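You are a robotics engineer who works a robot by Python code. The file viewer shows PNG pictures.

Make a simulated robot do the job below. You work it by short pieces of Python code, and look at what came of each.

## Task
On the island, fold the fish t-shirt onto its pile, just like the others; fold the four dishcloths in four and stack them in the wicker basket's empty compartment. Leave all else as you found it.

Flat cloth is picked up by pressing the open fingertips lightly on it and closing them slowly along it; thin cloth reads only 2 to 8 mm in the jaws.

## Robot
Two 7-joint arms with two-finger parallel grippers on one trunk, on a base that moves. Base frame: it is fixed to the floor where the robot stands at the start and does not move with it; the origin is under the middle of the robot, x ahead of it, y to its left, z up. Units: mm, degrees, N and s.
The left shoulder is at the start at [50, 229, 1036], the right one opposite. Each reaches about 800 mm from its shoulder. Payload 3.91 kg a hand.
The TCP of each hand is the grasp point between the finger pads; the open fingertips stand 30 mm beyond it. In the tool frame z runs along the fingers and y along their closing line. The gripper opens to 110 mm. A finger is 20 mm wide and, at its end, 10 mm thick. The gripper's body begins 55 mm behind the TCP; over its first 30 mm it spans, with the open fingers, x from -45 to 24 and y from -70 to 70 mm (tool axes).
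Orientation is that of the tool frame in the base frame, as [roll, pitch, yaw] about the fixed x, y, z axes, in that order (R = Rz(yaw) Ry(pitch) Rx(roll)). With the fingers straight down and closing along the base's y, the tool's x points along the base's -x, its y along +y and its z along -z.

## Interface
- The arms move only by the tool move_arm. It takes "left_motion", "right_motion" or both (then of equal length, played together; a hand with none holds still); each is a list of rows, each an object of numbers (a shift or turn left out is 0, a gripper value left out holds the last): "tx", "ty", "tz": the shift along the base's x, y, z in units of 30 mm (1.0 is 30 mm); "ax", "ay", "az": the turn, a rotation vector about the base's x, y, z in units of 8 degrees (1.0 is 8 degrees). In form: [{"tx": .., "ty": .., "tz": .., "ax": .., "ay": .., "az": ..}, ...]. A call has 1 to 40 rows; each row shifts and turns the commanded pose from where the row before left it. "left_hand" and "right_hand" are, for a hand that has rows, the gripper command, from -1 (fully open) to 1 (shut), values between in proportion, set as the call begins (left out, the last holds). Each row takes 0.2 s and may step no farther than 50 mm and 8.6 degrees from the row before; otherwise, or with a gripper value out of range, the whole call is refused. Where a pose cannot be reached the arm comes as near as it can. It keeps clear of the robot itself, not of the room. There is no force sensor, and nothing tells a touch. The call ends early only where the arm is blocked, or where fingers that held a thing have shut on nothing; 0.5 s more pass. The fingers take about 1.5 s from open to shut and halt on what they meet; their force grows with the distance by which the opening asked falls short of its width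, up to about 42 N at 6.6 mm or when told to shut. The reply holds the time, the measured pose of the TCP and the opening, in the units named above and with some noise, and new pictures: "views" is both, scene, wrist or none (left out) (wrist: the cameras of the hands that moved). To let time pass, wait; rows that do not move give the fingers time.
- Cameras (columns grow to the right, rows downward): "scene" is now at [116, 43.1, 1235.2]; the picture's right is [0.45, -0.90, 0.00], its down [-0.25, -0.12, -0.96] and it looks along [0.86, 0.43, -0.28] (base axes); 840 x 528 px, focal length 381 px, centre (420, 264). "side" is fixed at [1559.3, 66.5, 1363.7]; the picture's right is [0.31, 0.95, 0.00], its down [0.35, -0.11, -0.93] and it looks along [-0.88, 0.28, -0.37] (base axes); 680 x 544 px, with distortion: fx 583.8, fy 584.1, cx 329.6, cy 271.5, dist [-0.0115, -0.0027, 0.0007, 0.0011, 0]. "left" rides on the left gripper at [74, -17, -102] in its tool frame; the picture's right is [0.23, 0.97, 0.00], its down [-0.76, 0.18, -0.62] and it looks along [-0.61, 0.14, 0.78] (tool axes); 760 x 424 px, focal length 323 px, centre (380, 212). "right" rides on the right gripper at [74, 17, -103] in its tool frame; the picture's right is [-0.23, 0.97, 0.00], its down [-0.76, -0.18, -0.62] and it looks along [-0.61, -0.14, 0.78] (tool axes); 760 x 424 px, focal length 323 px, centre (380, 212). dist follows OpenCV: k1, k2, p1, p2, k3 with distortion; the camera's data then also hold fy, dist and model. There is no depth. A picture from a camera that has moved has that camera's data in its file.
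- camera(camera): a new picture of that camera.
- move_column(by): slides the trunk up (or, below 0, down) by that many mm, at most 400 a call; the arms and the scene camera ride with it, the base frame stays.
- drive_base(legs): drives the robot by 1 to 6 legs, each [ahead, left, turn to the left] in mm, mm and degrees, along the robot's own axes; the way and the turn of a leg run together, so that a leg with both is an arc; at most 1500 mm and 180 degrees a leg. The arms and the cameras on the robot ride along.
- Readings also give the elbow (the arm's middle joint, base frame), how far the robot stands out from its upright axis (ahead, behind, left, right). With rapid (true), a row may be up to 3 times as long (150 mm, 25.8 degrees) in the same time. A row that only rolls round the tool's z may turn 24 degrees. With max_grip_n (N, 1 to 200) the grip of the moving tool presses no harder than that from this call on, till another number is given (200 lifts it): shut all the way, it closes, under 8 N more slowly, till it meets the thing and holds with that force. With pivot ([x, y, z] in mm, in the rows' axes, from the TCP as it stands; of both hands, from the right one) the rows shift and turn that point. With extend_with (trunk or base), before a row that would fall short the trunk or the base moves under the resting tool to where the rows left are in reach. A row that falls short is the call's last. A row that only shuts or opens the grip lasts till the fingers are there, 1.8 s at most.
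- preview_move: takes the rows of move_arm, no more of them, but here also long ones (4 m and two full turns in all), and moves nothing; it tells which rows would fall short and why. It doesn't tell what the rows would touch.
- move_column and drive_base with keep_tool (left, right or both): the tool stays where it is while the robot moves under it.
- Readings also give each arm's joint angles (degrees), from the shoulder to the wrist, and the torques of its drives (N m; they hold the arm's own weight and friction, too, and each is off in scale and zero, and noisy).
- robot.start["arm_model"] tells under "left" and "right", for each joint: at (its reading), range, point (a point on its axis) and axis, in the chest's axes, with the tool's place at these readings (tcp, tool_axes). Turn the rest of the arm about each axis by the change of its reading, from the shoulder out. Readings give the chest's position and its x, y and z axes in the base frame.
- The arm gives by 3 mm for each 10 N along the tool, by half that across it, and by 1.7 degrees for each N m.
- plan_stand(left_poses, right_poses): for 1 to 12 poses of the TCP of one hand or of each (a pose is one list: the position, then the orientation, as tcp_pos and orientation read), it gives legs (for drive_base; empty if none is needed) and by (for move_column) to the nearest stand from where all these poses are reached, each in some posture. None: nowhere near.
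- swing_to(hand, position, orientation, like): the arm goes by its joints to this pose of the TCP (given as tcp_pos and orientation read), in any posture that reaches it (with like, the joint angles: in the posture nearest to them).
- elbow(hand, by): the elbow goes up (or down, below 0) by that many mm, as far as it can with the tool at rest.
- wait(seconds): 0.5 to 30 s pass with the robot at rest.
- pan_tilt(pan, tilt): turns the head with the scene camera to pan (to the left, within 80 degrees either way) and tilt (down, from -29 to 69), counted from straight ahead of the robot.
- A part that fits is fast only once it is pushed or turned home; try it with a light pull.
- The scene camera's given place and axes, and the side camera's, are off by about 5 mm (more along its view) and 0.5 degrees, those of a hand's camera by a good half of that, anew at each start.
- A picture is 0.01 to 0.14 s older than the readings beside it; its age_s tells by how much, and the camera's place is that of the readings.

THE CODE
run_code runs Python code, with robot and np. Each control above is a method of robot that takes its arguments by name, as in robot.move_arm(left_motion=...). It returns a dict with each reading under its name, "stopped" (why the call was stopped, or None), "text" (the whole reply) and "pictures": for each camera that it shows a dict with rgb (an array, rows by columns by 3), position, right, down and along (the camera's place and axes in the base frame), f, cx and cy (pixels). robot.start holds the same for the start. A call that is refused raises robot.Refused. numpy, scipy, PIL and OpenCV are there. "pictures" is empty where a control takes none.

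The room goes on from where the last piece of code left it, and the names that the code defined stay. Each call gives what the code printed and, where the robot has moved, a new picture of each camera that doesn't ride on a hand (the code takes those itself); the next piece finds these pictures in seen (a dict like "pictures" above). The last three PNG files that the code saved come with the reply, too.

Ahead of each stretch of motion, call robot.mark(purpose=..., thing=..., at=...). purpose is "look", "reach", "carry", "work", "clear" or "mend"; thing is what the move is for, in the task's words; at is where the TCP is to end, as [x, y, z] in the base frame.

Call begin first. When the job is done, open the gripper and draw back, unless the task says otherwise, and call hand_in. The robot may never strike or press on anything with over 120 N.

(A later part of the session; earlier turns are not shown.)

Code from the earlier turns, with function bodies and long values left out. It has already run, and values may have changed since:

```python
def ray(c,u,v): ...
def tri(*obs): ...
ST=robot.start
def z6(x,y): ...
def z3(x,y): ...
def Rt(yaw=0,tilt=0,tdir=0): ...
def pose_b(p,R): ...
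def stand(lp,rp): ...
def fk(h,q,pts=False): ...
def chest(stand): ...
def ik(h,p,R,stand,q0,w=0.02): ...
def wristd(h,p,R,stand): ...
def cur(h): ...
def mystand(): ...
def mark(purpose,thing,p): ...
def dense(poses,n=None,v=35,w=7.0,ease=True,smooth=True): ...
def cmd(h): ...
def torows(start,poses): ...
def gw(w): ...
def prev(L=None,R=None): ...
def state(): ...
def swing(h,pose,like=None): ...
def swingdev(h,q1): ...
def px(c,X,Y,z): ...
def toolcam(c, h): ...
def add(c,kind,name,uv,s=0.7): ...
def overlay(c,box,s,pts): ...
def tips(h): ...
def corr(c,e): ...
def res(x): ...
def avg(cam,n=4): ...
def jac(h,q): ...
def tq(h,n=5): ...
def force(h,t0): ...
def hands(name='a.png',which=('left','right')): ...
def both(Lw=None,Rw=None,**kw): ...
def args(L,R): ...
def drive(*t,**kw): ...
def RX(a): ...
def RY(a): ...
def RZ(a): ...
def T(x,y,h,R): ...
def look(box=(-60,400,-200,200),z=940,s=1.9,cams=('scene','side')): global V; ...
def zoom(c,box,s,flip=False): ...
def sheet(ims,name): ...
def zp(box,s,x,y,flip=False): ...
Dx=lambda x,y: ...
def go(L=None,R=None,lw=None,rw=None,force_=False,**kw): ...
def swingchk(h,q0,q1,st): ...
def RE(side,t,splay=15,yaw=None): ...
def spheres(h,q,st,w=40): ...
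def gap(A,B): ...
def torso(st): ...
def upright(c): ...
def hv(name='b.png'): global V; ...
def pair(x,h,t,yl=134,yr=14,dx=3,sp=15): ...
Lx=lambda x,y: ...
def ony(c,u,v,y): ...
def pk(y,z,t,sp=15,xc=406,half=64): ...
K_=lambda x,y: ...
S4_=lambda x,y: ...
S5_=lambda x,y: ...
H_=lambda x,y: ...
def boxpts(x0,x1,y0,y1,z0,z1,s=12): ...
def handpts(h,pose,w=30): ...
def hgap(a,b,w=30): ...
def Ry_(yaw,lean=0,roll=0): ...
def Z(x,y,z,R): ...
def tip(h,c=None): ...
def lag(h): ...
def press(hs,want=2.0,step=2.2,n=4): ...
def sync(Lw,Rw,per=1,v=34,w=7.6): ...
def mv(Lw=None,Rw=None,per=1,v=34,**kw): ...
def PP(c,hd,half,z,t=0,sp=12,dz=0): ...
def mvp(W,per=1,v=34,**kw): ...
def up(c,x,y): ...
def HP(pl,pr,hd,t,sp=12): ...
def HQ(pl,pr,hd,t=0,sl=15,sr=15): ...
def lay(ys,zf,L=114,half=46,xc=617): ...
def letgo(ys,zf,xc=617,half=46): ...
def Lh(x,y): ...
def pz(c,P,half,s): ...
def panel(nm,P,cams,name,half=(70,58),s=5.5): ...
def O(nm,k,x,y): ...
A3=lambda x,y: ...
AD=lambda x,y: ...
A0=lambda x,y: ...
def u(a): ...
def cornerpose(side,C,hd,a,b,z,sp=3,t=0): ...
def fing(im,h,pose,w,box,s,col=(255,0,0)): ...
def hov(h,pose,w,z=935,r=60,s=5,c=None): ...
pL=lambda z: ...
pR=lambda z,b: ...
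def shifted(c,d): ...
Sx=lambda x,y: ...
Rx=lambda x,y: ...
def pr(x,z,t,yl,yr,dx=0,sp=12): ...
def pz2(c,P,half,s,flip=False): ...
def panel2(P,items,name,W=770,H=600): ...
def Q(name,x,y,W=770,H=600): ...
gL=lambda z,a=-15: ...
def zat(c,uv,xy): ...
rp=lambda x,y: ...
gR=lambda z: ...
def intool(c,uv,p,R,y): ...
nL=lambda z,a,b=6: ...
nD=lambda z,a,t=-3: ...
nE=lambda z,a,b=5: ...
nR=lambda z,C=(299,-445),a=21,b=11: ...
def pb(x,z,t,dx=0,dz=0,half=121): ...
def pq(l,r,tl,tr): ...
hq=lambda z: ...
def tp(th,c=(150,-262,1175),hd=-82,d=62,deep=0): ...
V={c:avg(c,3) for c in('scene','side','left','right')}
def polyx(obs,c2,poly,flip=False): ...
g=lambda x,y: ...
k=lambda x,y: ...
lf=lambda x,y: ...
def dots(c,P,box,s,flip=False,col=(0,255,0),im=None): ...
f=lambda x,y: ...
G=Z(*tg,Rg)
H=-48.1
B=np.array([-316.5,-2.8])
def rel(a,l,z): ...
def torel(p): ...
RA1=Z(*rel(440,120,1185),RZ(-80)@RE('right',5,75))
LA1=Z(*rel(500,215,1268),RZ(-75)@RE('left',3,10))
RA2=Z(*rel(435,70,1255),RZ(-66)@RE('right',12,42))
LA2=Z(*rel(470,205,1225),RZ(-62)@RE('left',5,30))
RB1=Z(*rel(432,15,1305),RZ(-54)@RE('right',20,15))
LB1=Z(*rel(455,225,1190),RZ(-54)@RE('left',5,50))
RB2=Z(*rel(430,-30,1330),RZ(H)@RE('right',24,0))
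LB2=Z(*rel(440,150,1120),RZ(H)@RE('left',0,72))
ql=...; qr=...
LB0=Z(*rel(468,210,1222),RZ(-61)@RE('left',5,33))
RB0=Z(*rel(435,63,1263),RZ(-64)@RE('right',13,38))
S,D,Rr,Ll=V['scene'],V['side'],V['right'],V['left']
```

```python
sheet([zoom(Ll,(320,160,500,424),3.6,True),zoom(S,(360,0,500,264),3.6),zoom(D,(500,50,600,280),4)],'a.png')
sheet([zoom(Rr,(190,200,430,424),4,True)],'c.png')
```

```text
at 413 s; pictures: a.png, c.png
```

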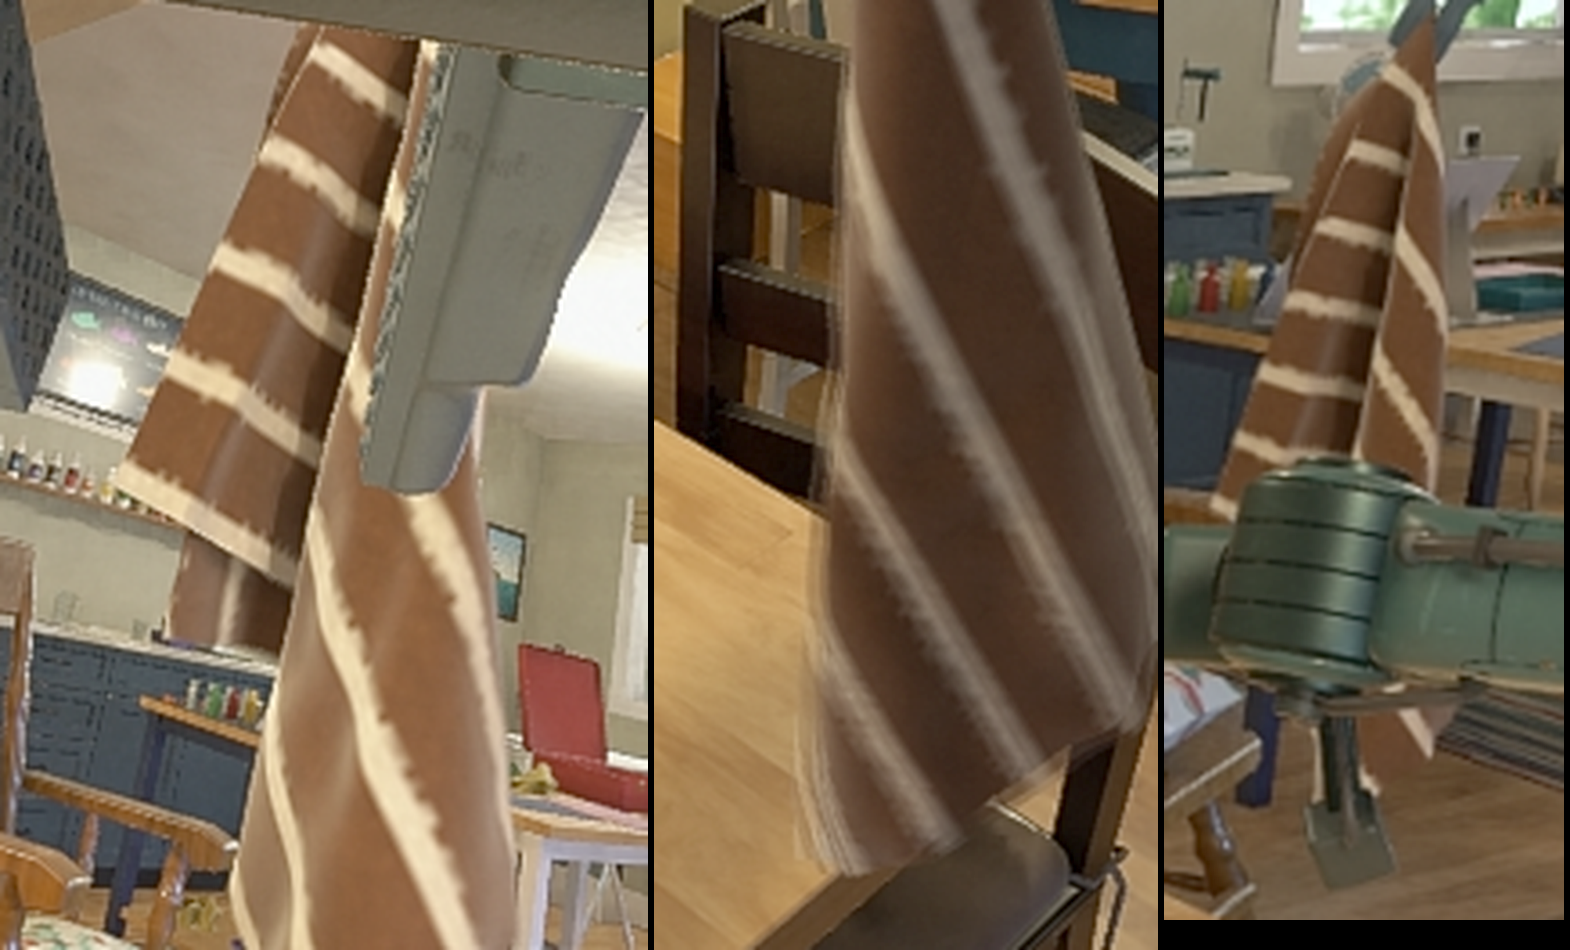

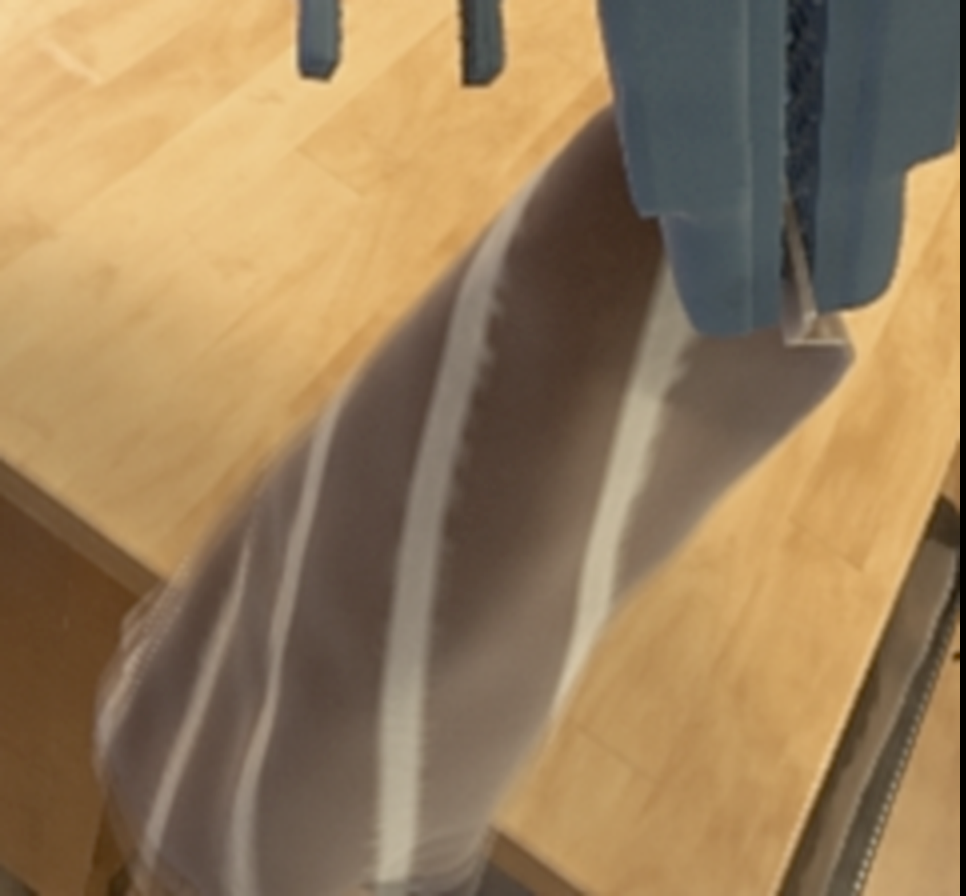

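```python
import time;time.sleep(2.5)
hv('b.png');S,D,Rr,Ll=V['scene'],V['side'],V['right'],V['left']
sheet([zoom(Ll,(320,160,500,424),3.6,True),zoom(S,(360,0,500,264),3.6),zoom(D,(500,50,600,280),4)],'a.png')
lf=lambda x,y:(320+x/3.6,160+y/3.6);k=lambda x,y:(500+(x-1164)/4,50+y/4)
for a,b in(((116,484),(1211,503)),((165,365),(1236,440)),((213,255),(1260,375)),((262,150),(1286,300))):
    p,r=tri(up(Ll,*lf(*a)),(D,*k(*b)));print(p,torel(p),r)
for a,b in(((232,398),(1300,455)),((280,300),(1322,385)),((315,455),(1350,460))):
    p,r=tri(up(Ll,*lf(*a)),(D,*k(*b)));print(p,torel(p),r)
```

```text
[ -45.3 -421.7 1118.3] [ 492.9  -77.9 1118.3] [4.5, 4.5]
[ -32.9 -397.6 1154.3] [ 483.3  -52.6 1154.3] [4.8, 4.8]
[ -27.5 -381.6 1187.5] [ 474.9  -37.9 1187.5] [5.2, 5.2]
[ -29.4 -372.9 1222.3] [ 467.2  -33.5 1222.3] [5.3, 5.3]
[ -46.  -373.9 1148.9] [ 456.9  -46.5 1148.9] [1.1, 1.1]
[ -52.7 -370.9 1181.7] [ 450.2  -49.5 1181.7] [2.0, 2.0]
[ -86.2 -376.8 1142.1] [ 432.2  -78.4 1142.1] [3.0, 3.0]
at 417 s; pictures: b.png, a.png
```

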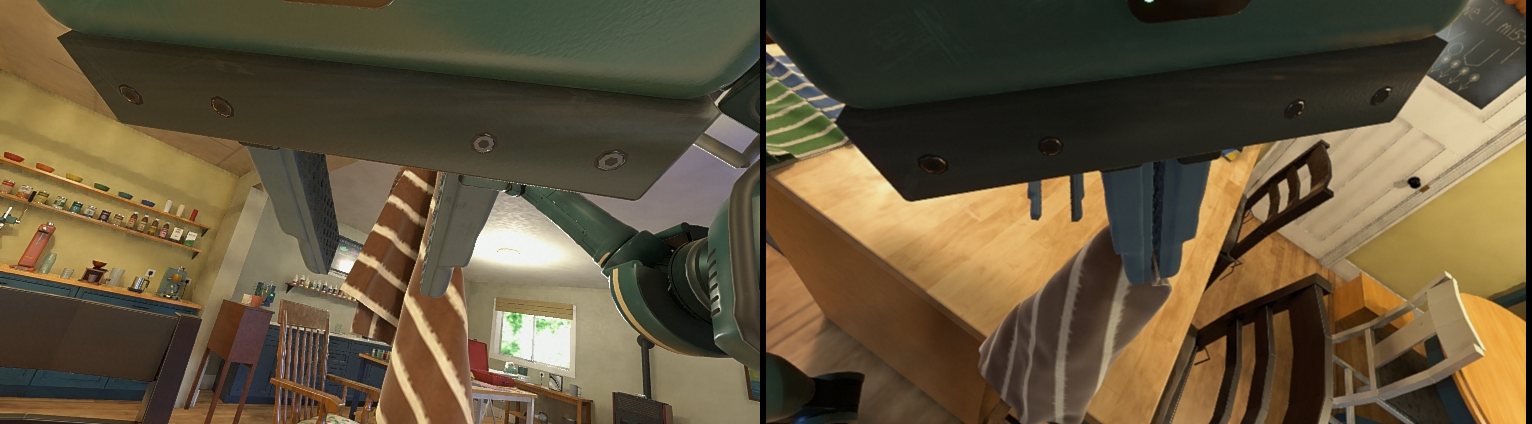

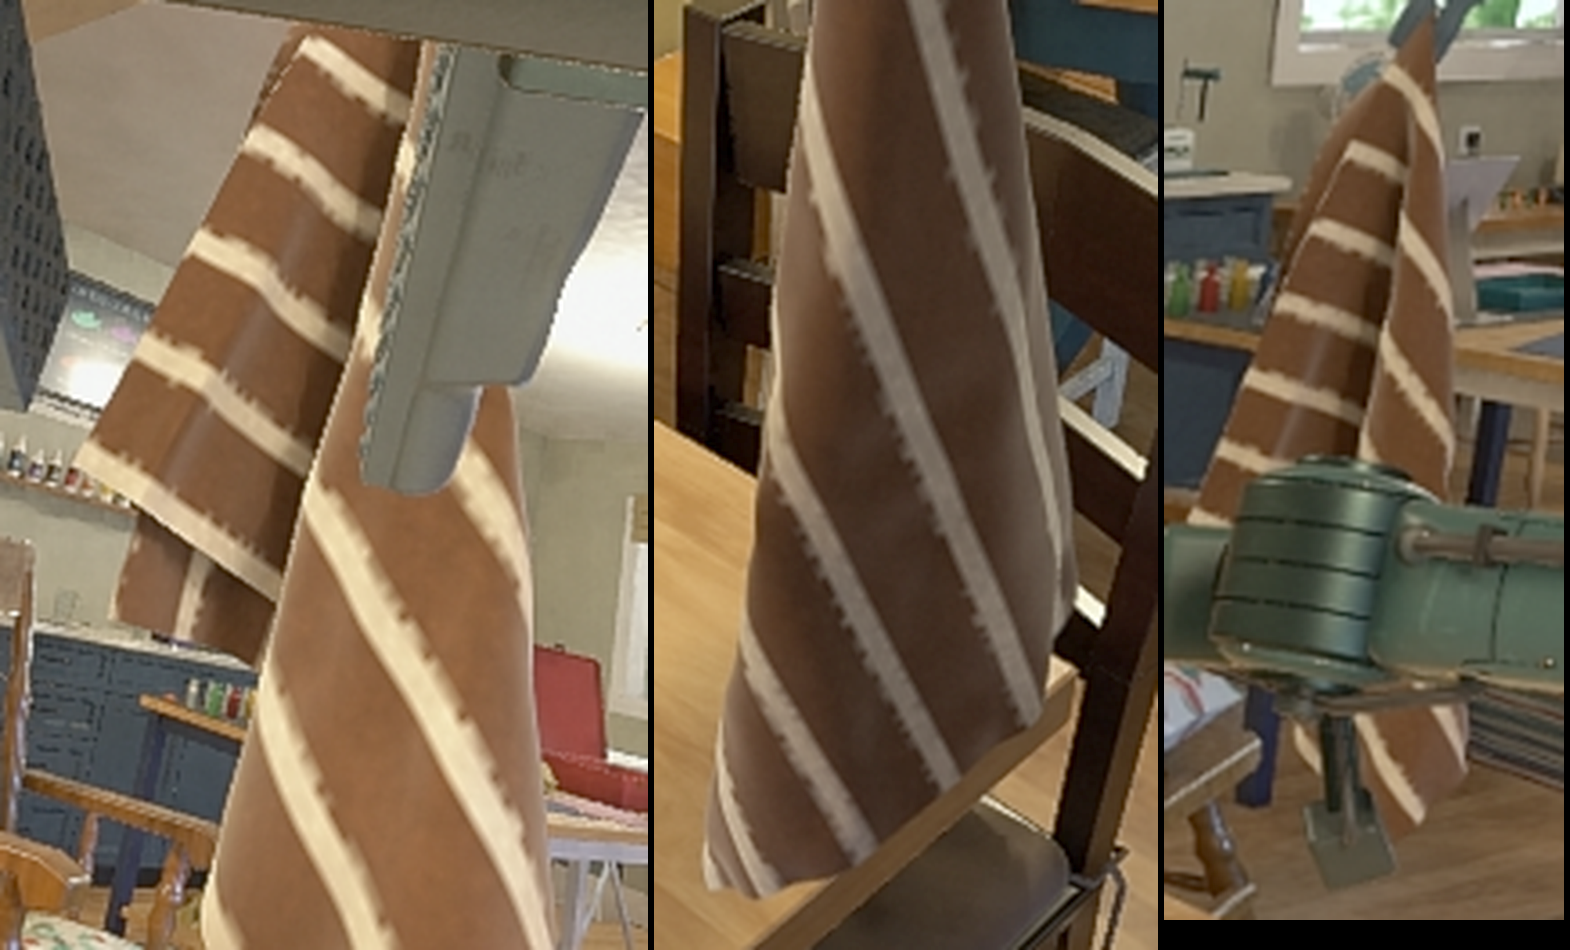

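```python
g0=tip('right')
def onsph(obs,c,r):
    o,d=ray(*obs);b=(o-c)@d;q=b*b-((o-c)@(o-c)-r*r)
    return [torel(o+d*(-b+s*np.sqrt(max(q,0)))) for s in(-1,1)]
for q,r in(((72,468),250),((135,350),217),((190,245),183),((243,142),149)):
    print(q,onsph(up(Ll,*lf(*q)),g0,r))
for a,b in(((135,350),(1216,453)),((190,245),(1245,380)),((243,142),(1276,300)),((300,45),(1308,228)),((72,468),(1188,522))):
    p,r=tri(up(Ll,*lf(*a)),(D,*k(*b)));print(torel(p),r)
for dr,dl in((75,0),(55,-20),(45,-30)):
    Rp=Z(*rel(425,-30,1330),RZ(H+dr)@RE('right',24,0));Lp=Z(*rel(470,70,1105),RZ(H+dl)@RE('left',0,72))
    print(dr,dl,ik('left',*Lp,mystand(),ST['left_joint angles']),ik('right',*Rp,mystand(),ST['right_joint angles']))
```

```text
(72, 468) [array([ 470.1,   81. , 1109.3]), array([ 518.4, -146.2, 1127.3])]
(135, 350) [array([ 467.6,   61.7, 1136.6]), array([ 509.3, -164.1, 1179.5])]
(190, 245) [array([ 464.4,   44.5, 1166.1]), array([ 497.7, -165.2, 1227.7])]
(243, 142) [array([ 459.4,   33.1, 1197.9]), array([ 484.6, -156.2, 1274. ])]
[ 490.   -30.1 1152.1] [5.7, 5.7]
[ 481.   -28.8 1186.4] [5.2, 5.2]
[ 472.3  -30.2 1222.5] [4.5, 4.5]
[ 461.5  -23.9 1255.3] [5.0, 5.0]
[ 500.6  -40.9 1116.6] [5.1, 5.1]
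75 0 (array([ 82.,  55., -91.,  99., 155., -46., -81.]), 0.0, array([ 196.,  132., 1208.])) (array([116.,  26., -70.,  86., 117., -97., -93.]), 0.0, array([-374., -462., 1369.]))
55 -20 (array([ 82.,  43., -89.,  79., 158., -73., -90.]), 0.0, array([ 193.,   67., 1202.])) (array([122.,  27., -75.,  91., 114., -94., -72.]), 0.0, array([-387., -455., 1389.]))
45 -30 (array([ 83.,  36., -89.,  68., 158., -86., -94.]), 0.0, array([ 185.,   28., 1202.])) (array([124.,  27., -78.,  93., 112., -93., -61.]), 0.0, array([-389., -449., 1399.]))
at 417 s; pictures: none, as the robot has not moved
```

```python
Rp=Z(*rel(425,-30,1330),RZ(H+60)@RE('right',24,0));Lp=Z(*rel(478,92,1128),RZ(H-10)@RE('left',0,72))
mark('mend','brown dishcloth',Lp[0])
mv([Lp],[Rp],[12],lw=40)
time.sleep(3)
hv('b.png');S,D,Rr,Ll=V['scene'],V['side'],V['right'],V['left']
sheet([zoom(Ll,(280,160,500,424),3.4,True),zoom(S,(300,0,500,264),3.4)],'a.png')
```

```text
t 419.5 stand [-316.4   -2.8  -48.1 1236.4]
 left: tcp [  94.8 -282.4 1137.2] tip [  70.6 -297.5 1127.9] z [-0.81 -0.5  -0.31] y [ 0.53 -0.85 -0.  ] w 40.1 q [ 71.  48. -69.  86. 145. -69. -76.] tq [11.79, 1.7, 6.6, 1.69, 0.77, 0.29, 0.06]
 right: tcp [ -67.4 -341.3 1356.7] tip [ -55.4 -338.9 1329.3] z [ 0.4   0.08 -0.91] y [-0.89 -0.19 -0.41] w 1.9 q [121.  28. -75.  91. 115. -93. -77.] tq [11.24, 0.49, 5.65, -3.1, -0.13, 0.27, -0.11]
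at 422 s; pictures: scene, side, b.png, a.png
```

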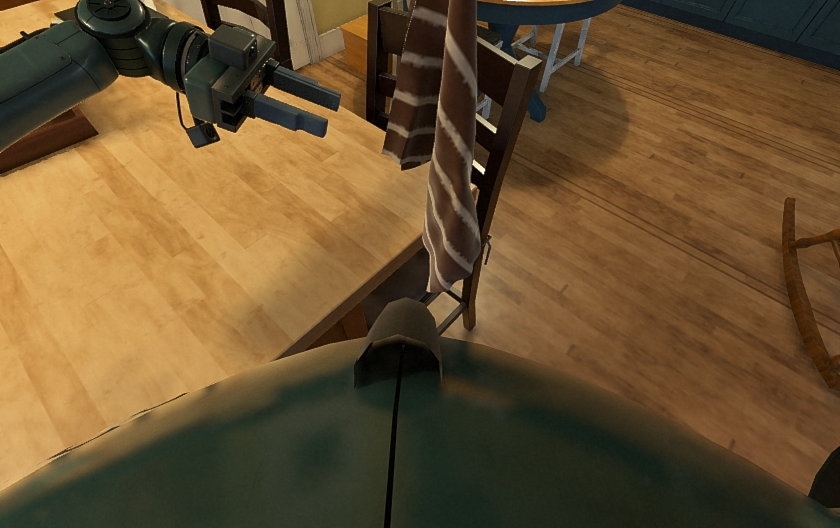

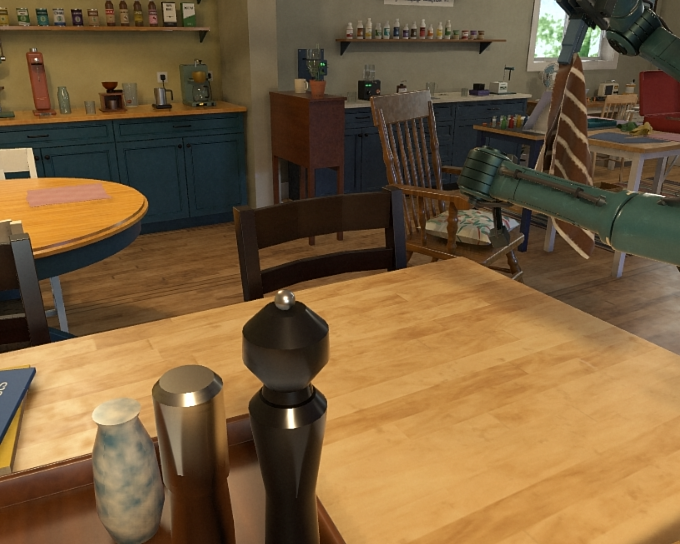

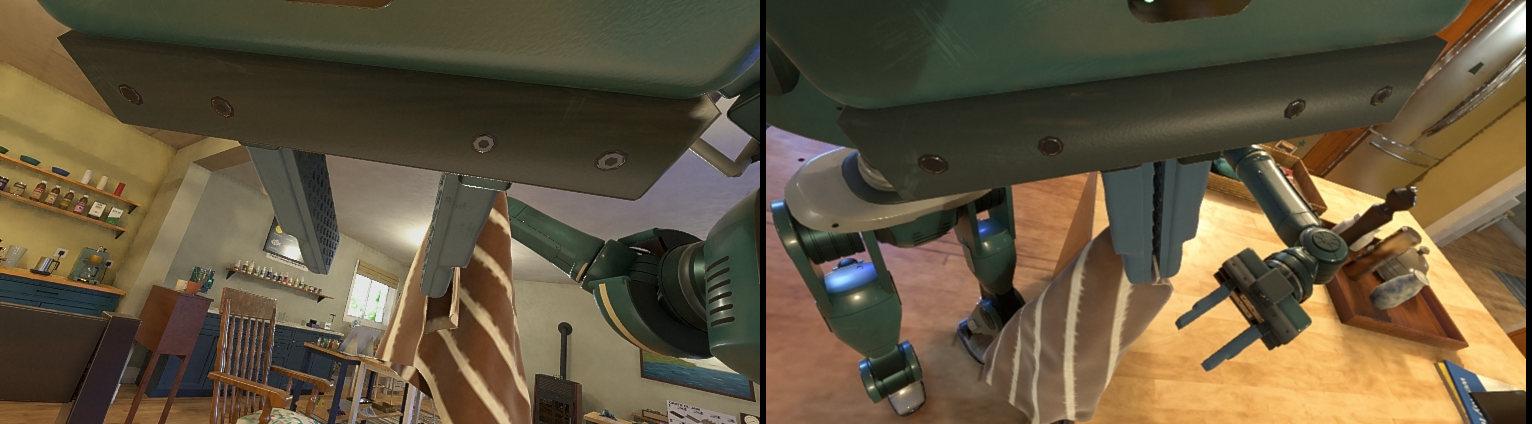

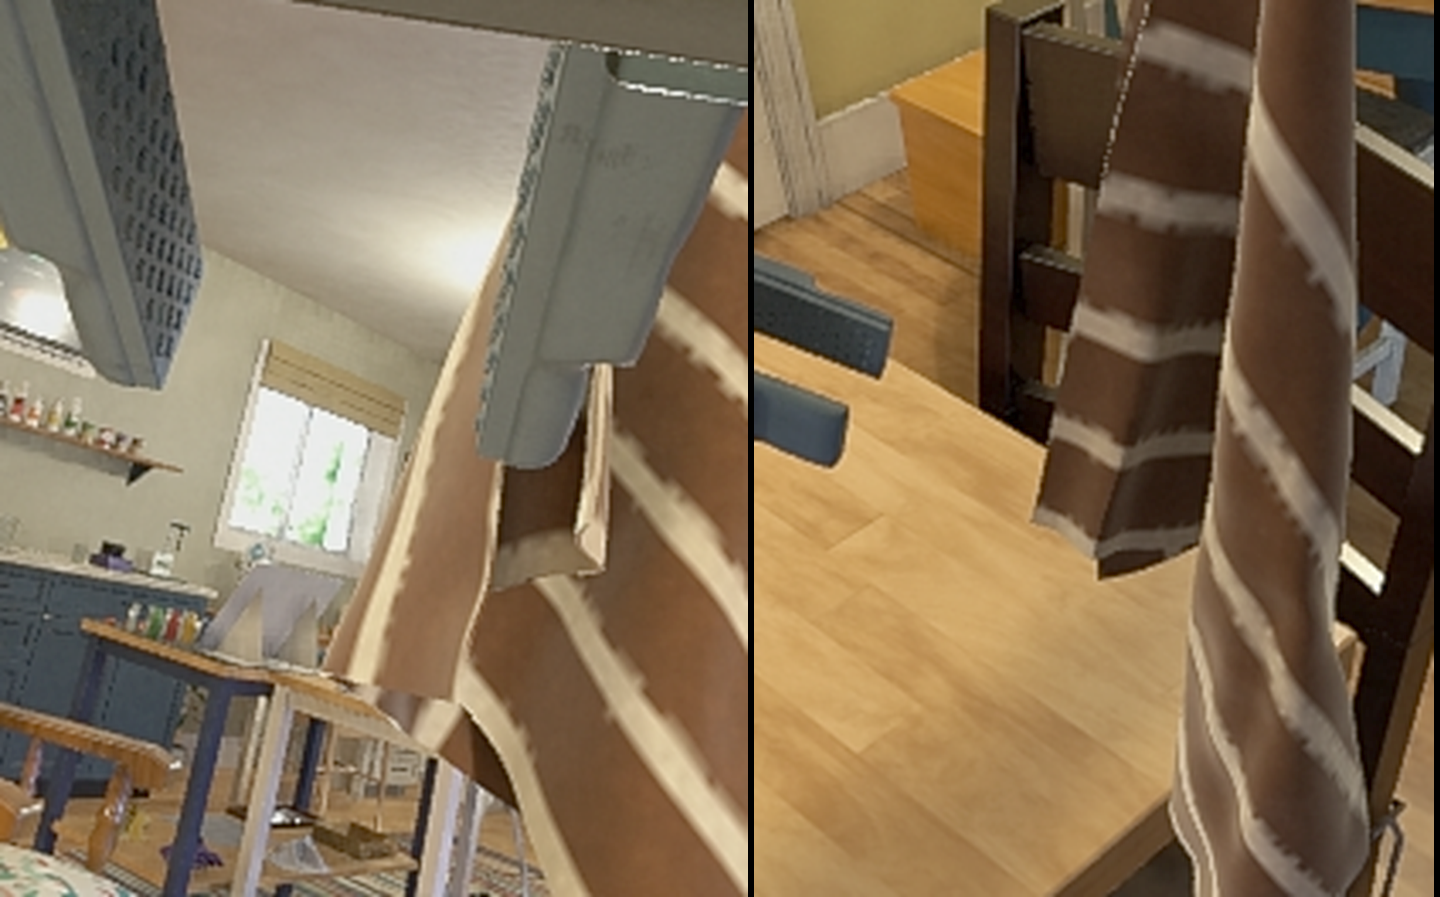

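```python
lf=lambda x,y:(280+x/3.4-.5,160+y/3.4-.5);g=lambda x,y:(300+(x-754)/3.4-.5,y/3.4-.5)
for n,a,b in(('corner',(580,535),(1032,520)),('kink',(604,572),(1098,562)),('hem',(495,590),(1197,545)),('other',(452,700),(1098,578)),('edge1',(590,400),(1052,430))):
    p,r=tri(up(Ll,*lf(*a)),(S,*g(*b)));print(n,p,torel(p),r)
sheet([zoom(Ll,(390,250,490,380),7,True),zoom(S,(370,100,450,190),10)],'a.png')
```

```text
corner [-7.0000e-01 -2.9430e+02  1.1165e+03] [ 427.9   40.4 1116.5] [1.1, 1.1]
kink [ -24.6 -298.9 1111.8] [ 415.3   19.5 1111.8] [0.2, 0.2]
hem [ -38.  -329.7 1105.3] [ 429.3  -11.  1105.3] [1.5, 1.5]
other [  -6.  -316.4 1083.5] [ 440.8   21.7 1083.5] [0.1, 0.1]
edge1 [  -6.4 -300.5 1144.4] [ 428.7   32.  1144.4] [4.0, 4.0]
at 422 s; pictures: a.png
```

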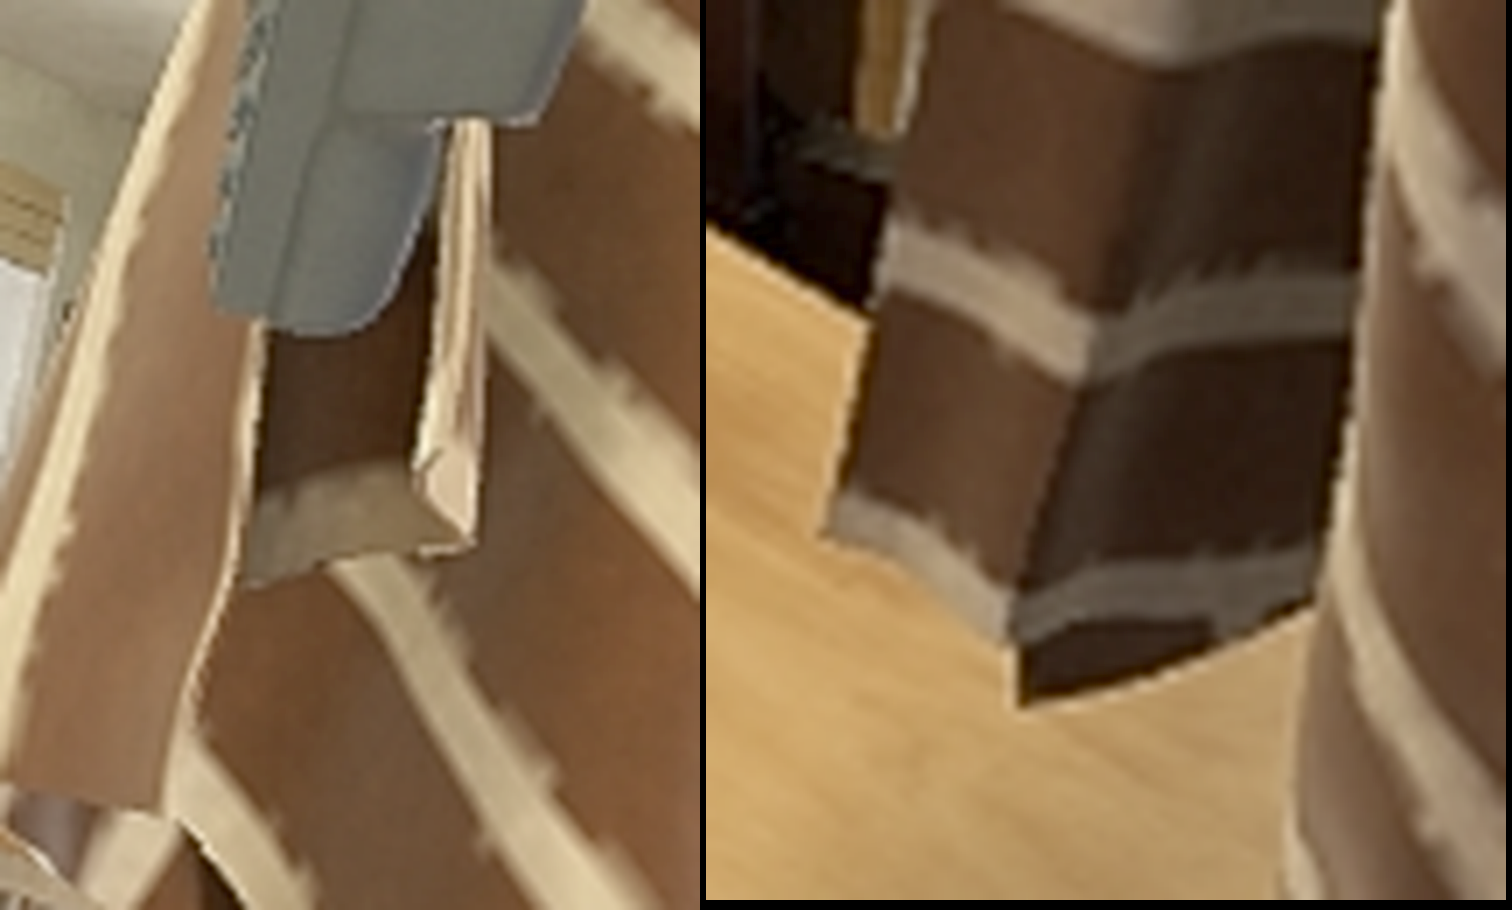

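```python
Rg=RZ(H-28)@RE('left',0,76);tg=np.array(rel(418.5,21.5,1122.5))
G=Z(*tg,Rg);G0=Z(*(tg-40*Rg[:,2]),Rg)
print(ik('left',*G,mystand(),ST['left_joint angles']))
mark('mend','brown dishcloth',G0[0])
mv([G0],None,[4],lw=25)
time.sleep(1.5)
hv('b.png');S,D,Rr,Ll=V['scene'],V['side'],V['right'],V['left']
P=[rel(428,40.4,1116.5),rel(415.3,19.5,1112),rel(429,-11,1105),rel(441,22,1083.5),rel(428.7,32,1144)]
F=[tg+Rg@np.array([x,y,z]) for y in(-12.5,12.5) for x in(-10,10) for z in(0,-20)]
a=dots(Ll,F,(300,200,480,400),4.5,True,(255,0,0));a=dots(Ll,P,(300,200,480,400),4.5,True,im=a)
b=dots(S,F,(340,100,450,200),7,False,(255,0,0));b=dots(S,P,(340,100,450,200),7,False,im=b)
sheet([a,b],'a.png')
```

```text
(array([ 70.,  38., -70.,  86., 148., -75., -81.]), 0.0, array([ 180.,   51., 1153.]))
t 423.3 stand [-316.6   -2.9  -48.1 1235.7]
 left: tcp [  44.1 -283.9 1139.6] tip [  15.8 -290.8 1132.2] z [-0.94 -0.23 -0.25] y [ 0.24 -0.97  0.  ] w 24.8 q [ 69.  38. -66.  81. 147. -83. -80.] tq [12.51, 1.89, 6.16, 2.11, 0.99, 0.25, 0.1]
 right: tcp [ -66.8 -341.  1356.5] tip [ -54.9 -338.6 1329.1] z [ 0.4   0.08 -0.91] y [-0.89 -0.19 -0.41] w 1.9 q [121.  28. -75.  91. 115. -93. -77.] tq [11.49, 0.31, 5.22, -2.63, -0.21, 0.36, -0.06]
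at 424 s; pictures: scene, side, b.png, a.png
```

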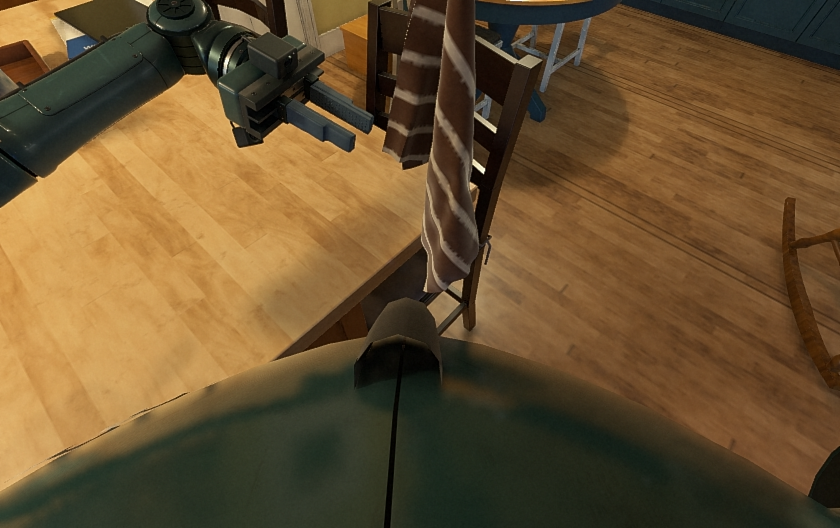

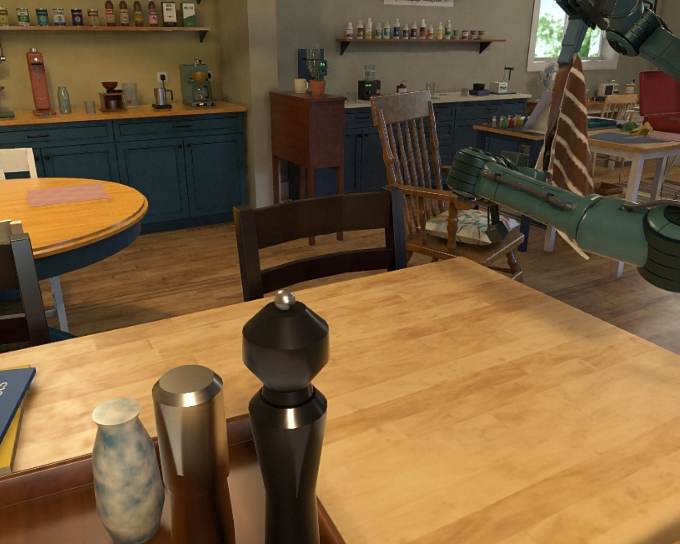

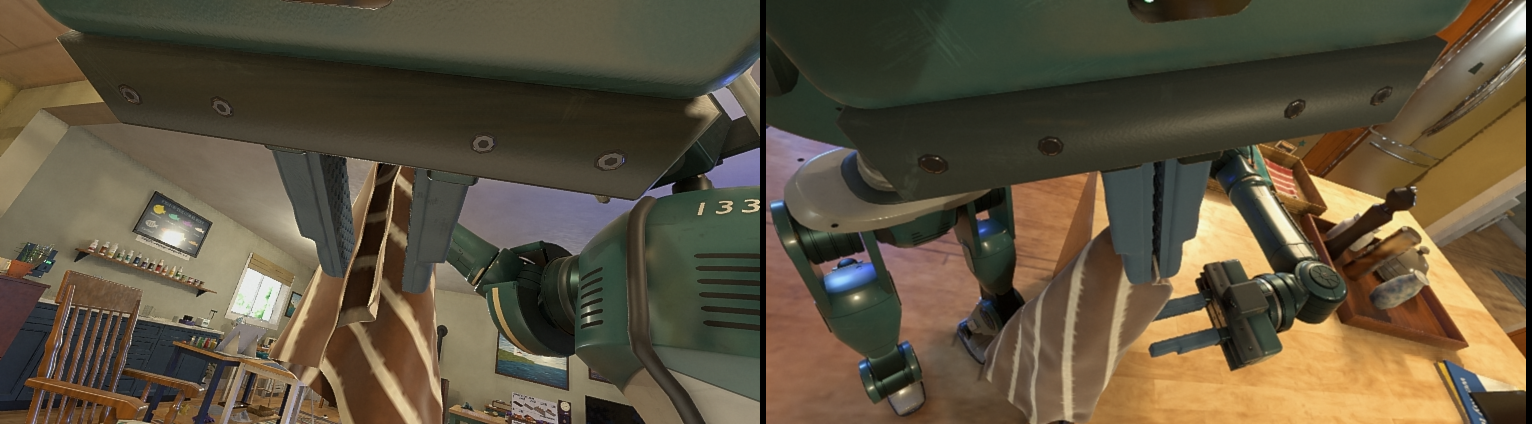

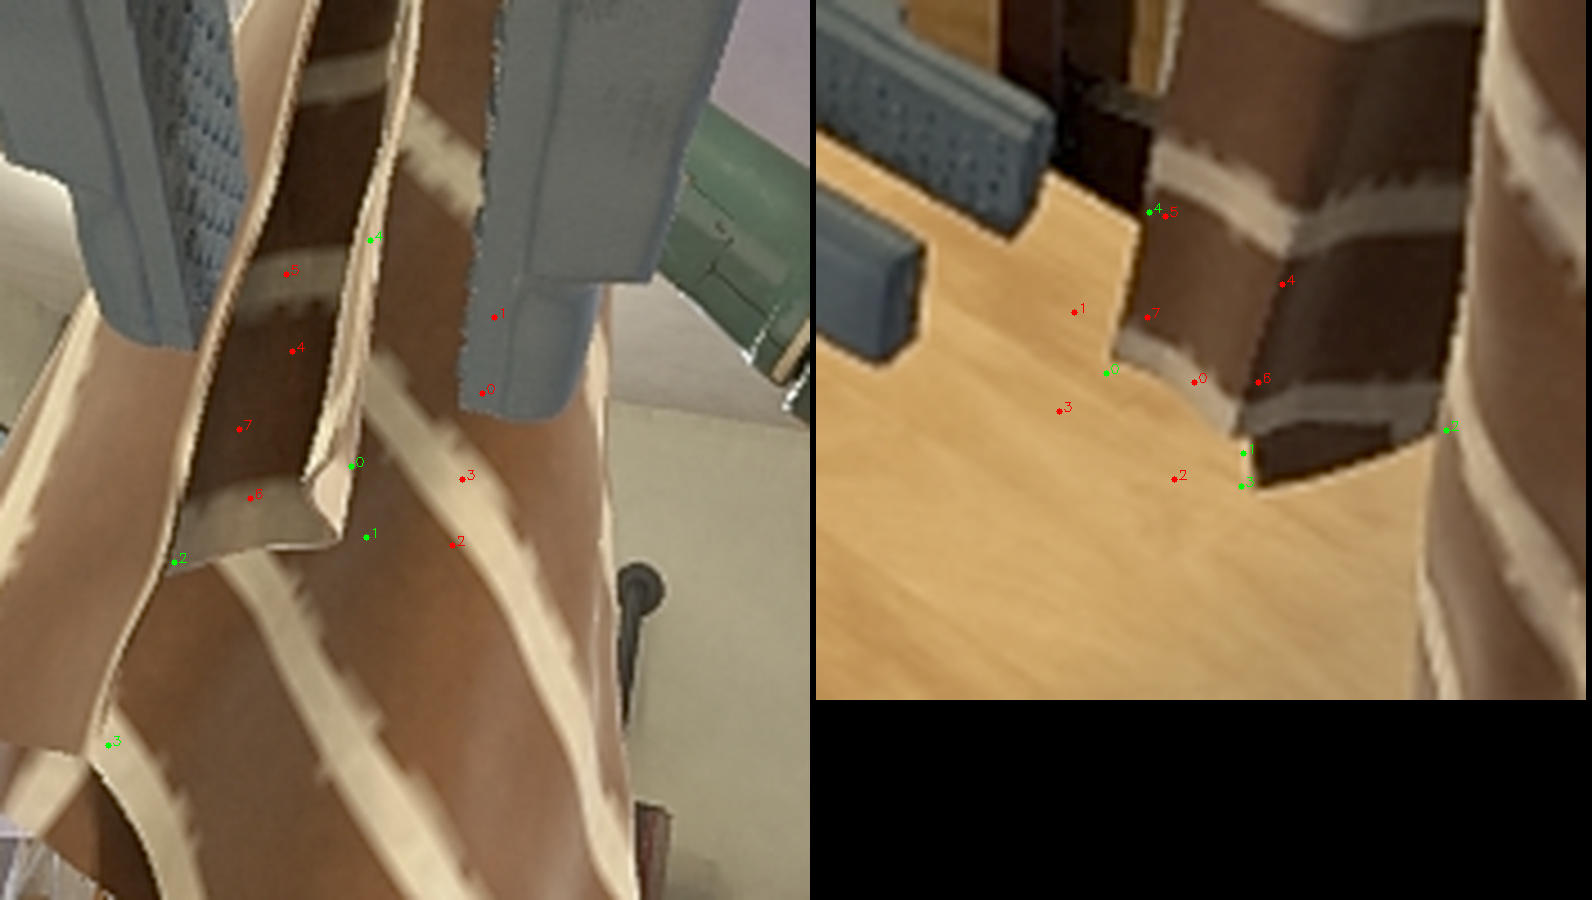

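```python
tg=np.array(rel(418.5,21.5,1123.5));G=Z(*tg,Rg)
mark('mend','brown dishcloth',G[0])
mv([G],None,[4])
hv('b.png');S,D,Rr,Ll=V['scene'],V['side'],V['right'],V['left']
sheet([zoom(Ll,(280,150,480,350),4.5,True),zoom(S,(340,100,450,200),6.5)],'a.png')
```

```text
t 425.3 stand [-316.5   -3.   -48.1 1235.7]
 left: tcp [   6.9 -293.6 1130.3] tip [ -21.3 -300.7 1123. ] z [-0.94 -0.24 -0.24] y [ 0.24 -0.97 -0.  ] w 24.8 q [ 67.  37. -66.  86. 144. -77. -78.] tq [12.21, 1.42, 6.17, 2.24, 0.86, 0.26, 0.06]
 right: tcp [ -66.8 -341.1 1356.4] tip [ -54.9 -338.7 1329. ] z [ 0.4   0.08 -0.91] y [-0.89 -0.19 -0.41] w 1.9 q [121.  28. -75.  91. 115. -93. -77.] tq [11.45, 0.07, 5.4, -2.92, -0.22, 0.32, -0.09]
at 426 s; pictures: scene, side, b.png, a.png
```

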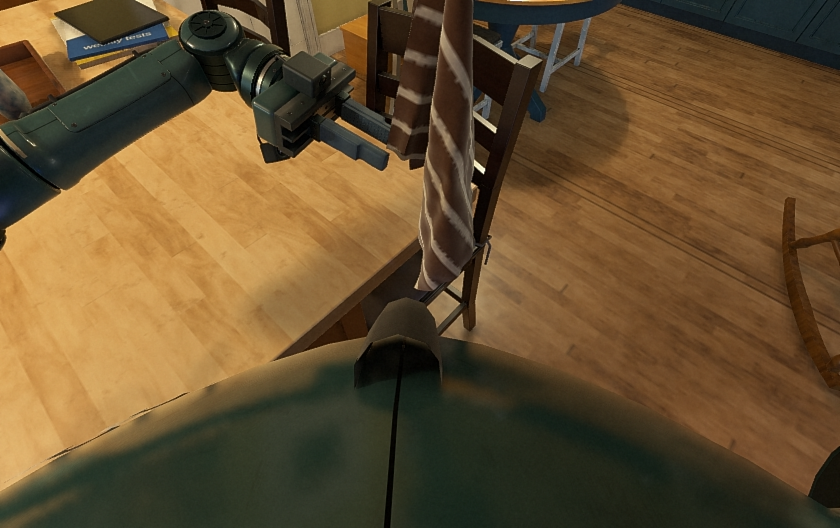

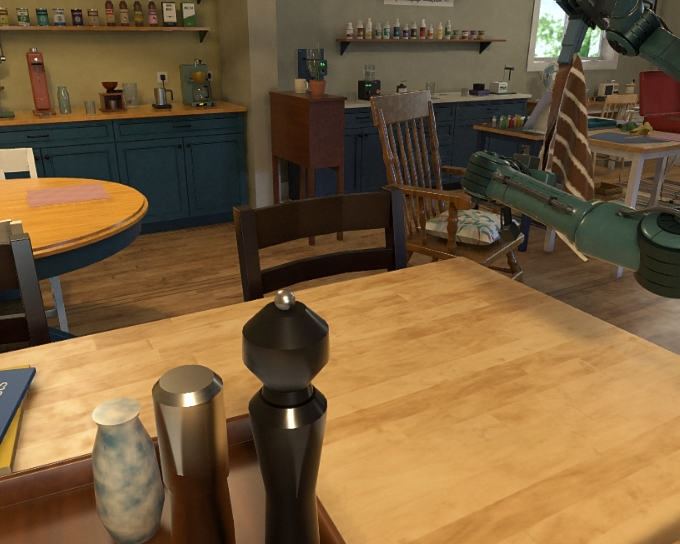

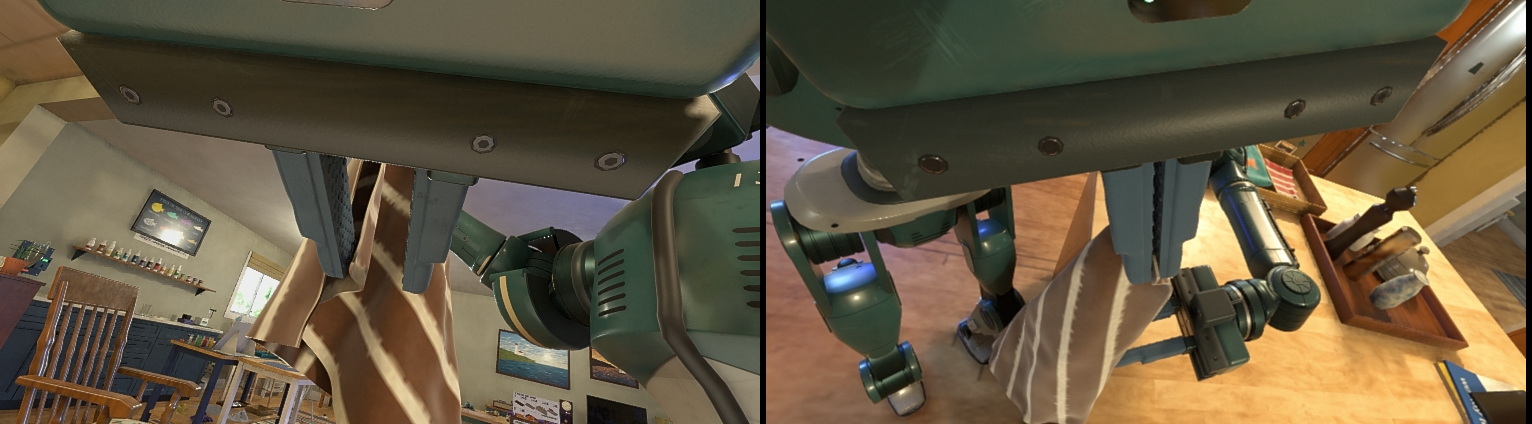

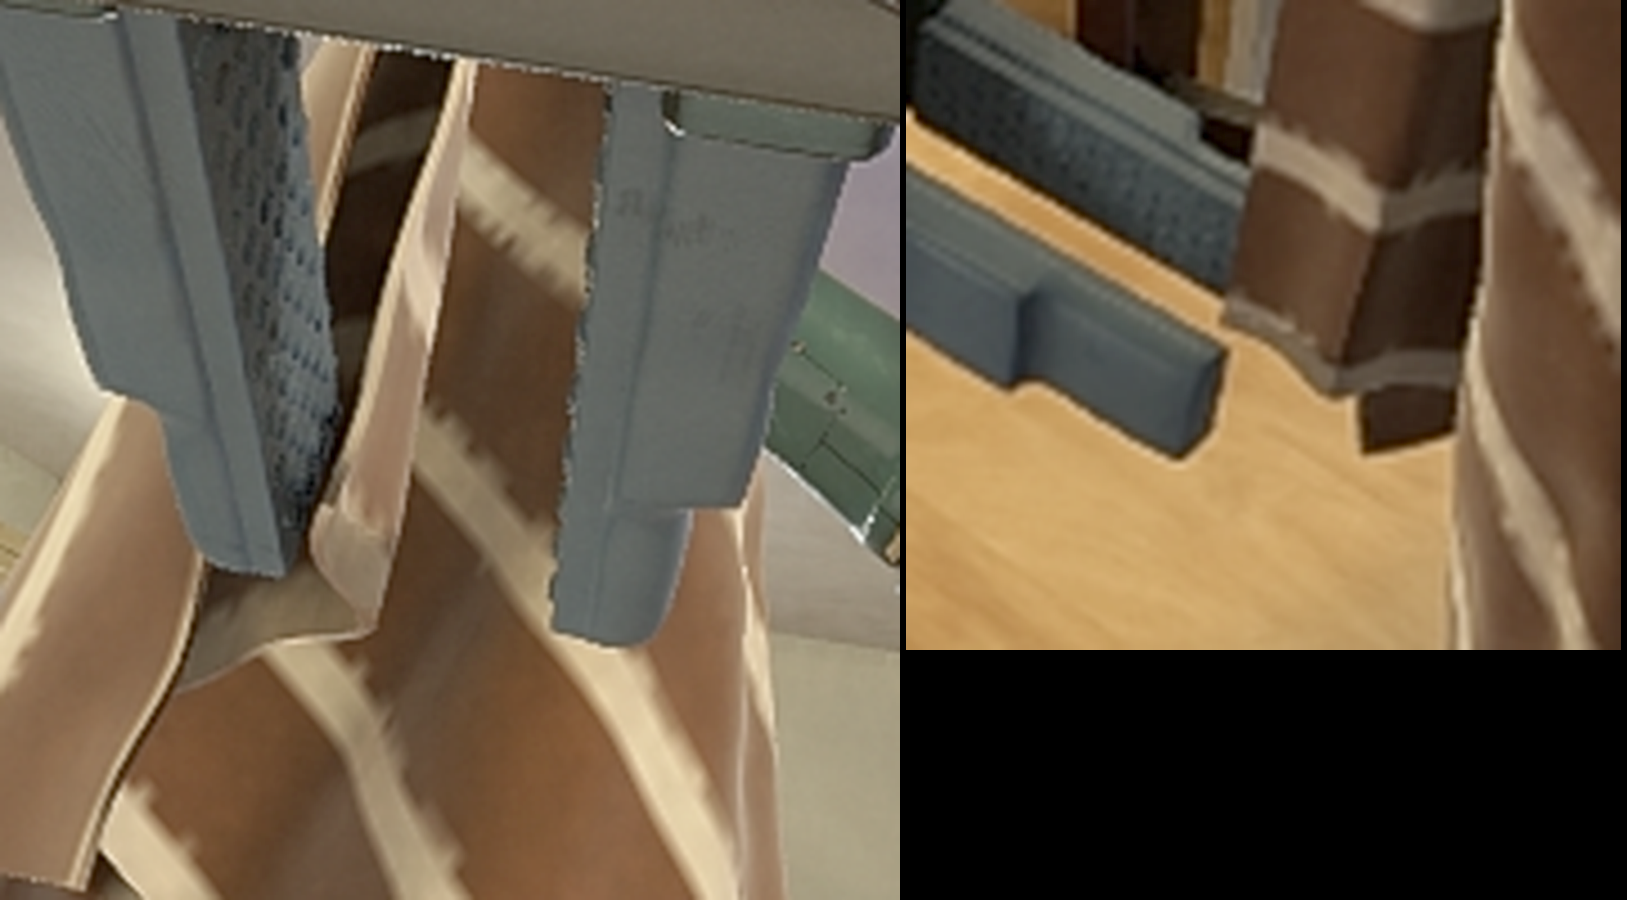

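```python
hv('b.png');S,D,Rr,Ll=V['scene'],V['side'],V['right'],V['left']
p,R=cur('left');t_=tip('left')
lf=lambda x,y:(280+x/4.5-.5,150+y/4.5-.5);g=lambda x,y:(340+(x-906)/6.5-.5,100+y/6.5-.5)
for n,a,b in(('corner',(322,505),(1218,322)),('kink',(372,630),(1338,398)),('other',(85,890),(1362,455)),('nearfinger low',(553,628),(1180,455))):
    q,r=tri(up(Ll,*lf(*a)),(S,*g(*b)));print(n,(R.T@(q-t_)).round(1),r)
sheet([zoom(Ll,(280,150,480,350),4.5,True),zoom(S,(340,100,450,200),6.5)],'a.png')
```

```text
corner [ 12.3   9.4 -17.8] [0.6, 0.6]
kink [11.2  6.5  6.9] [0.2, 0.2]
other [41.7 25.6  7.4] [0.4, 0.4]
nearfinger low [ 16.5 -13.6  -9.9] [2.0, 2.0]
at 426 s; pictures: b.png, a.png
```

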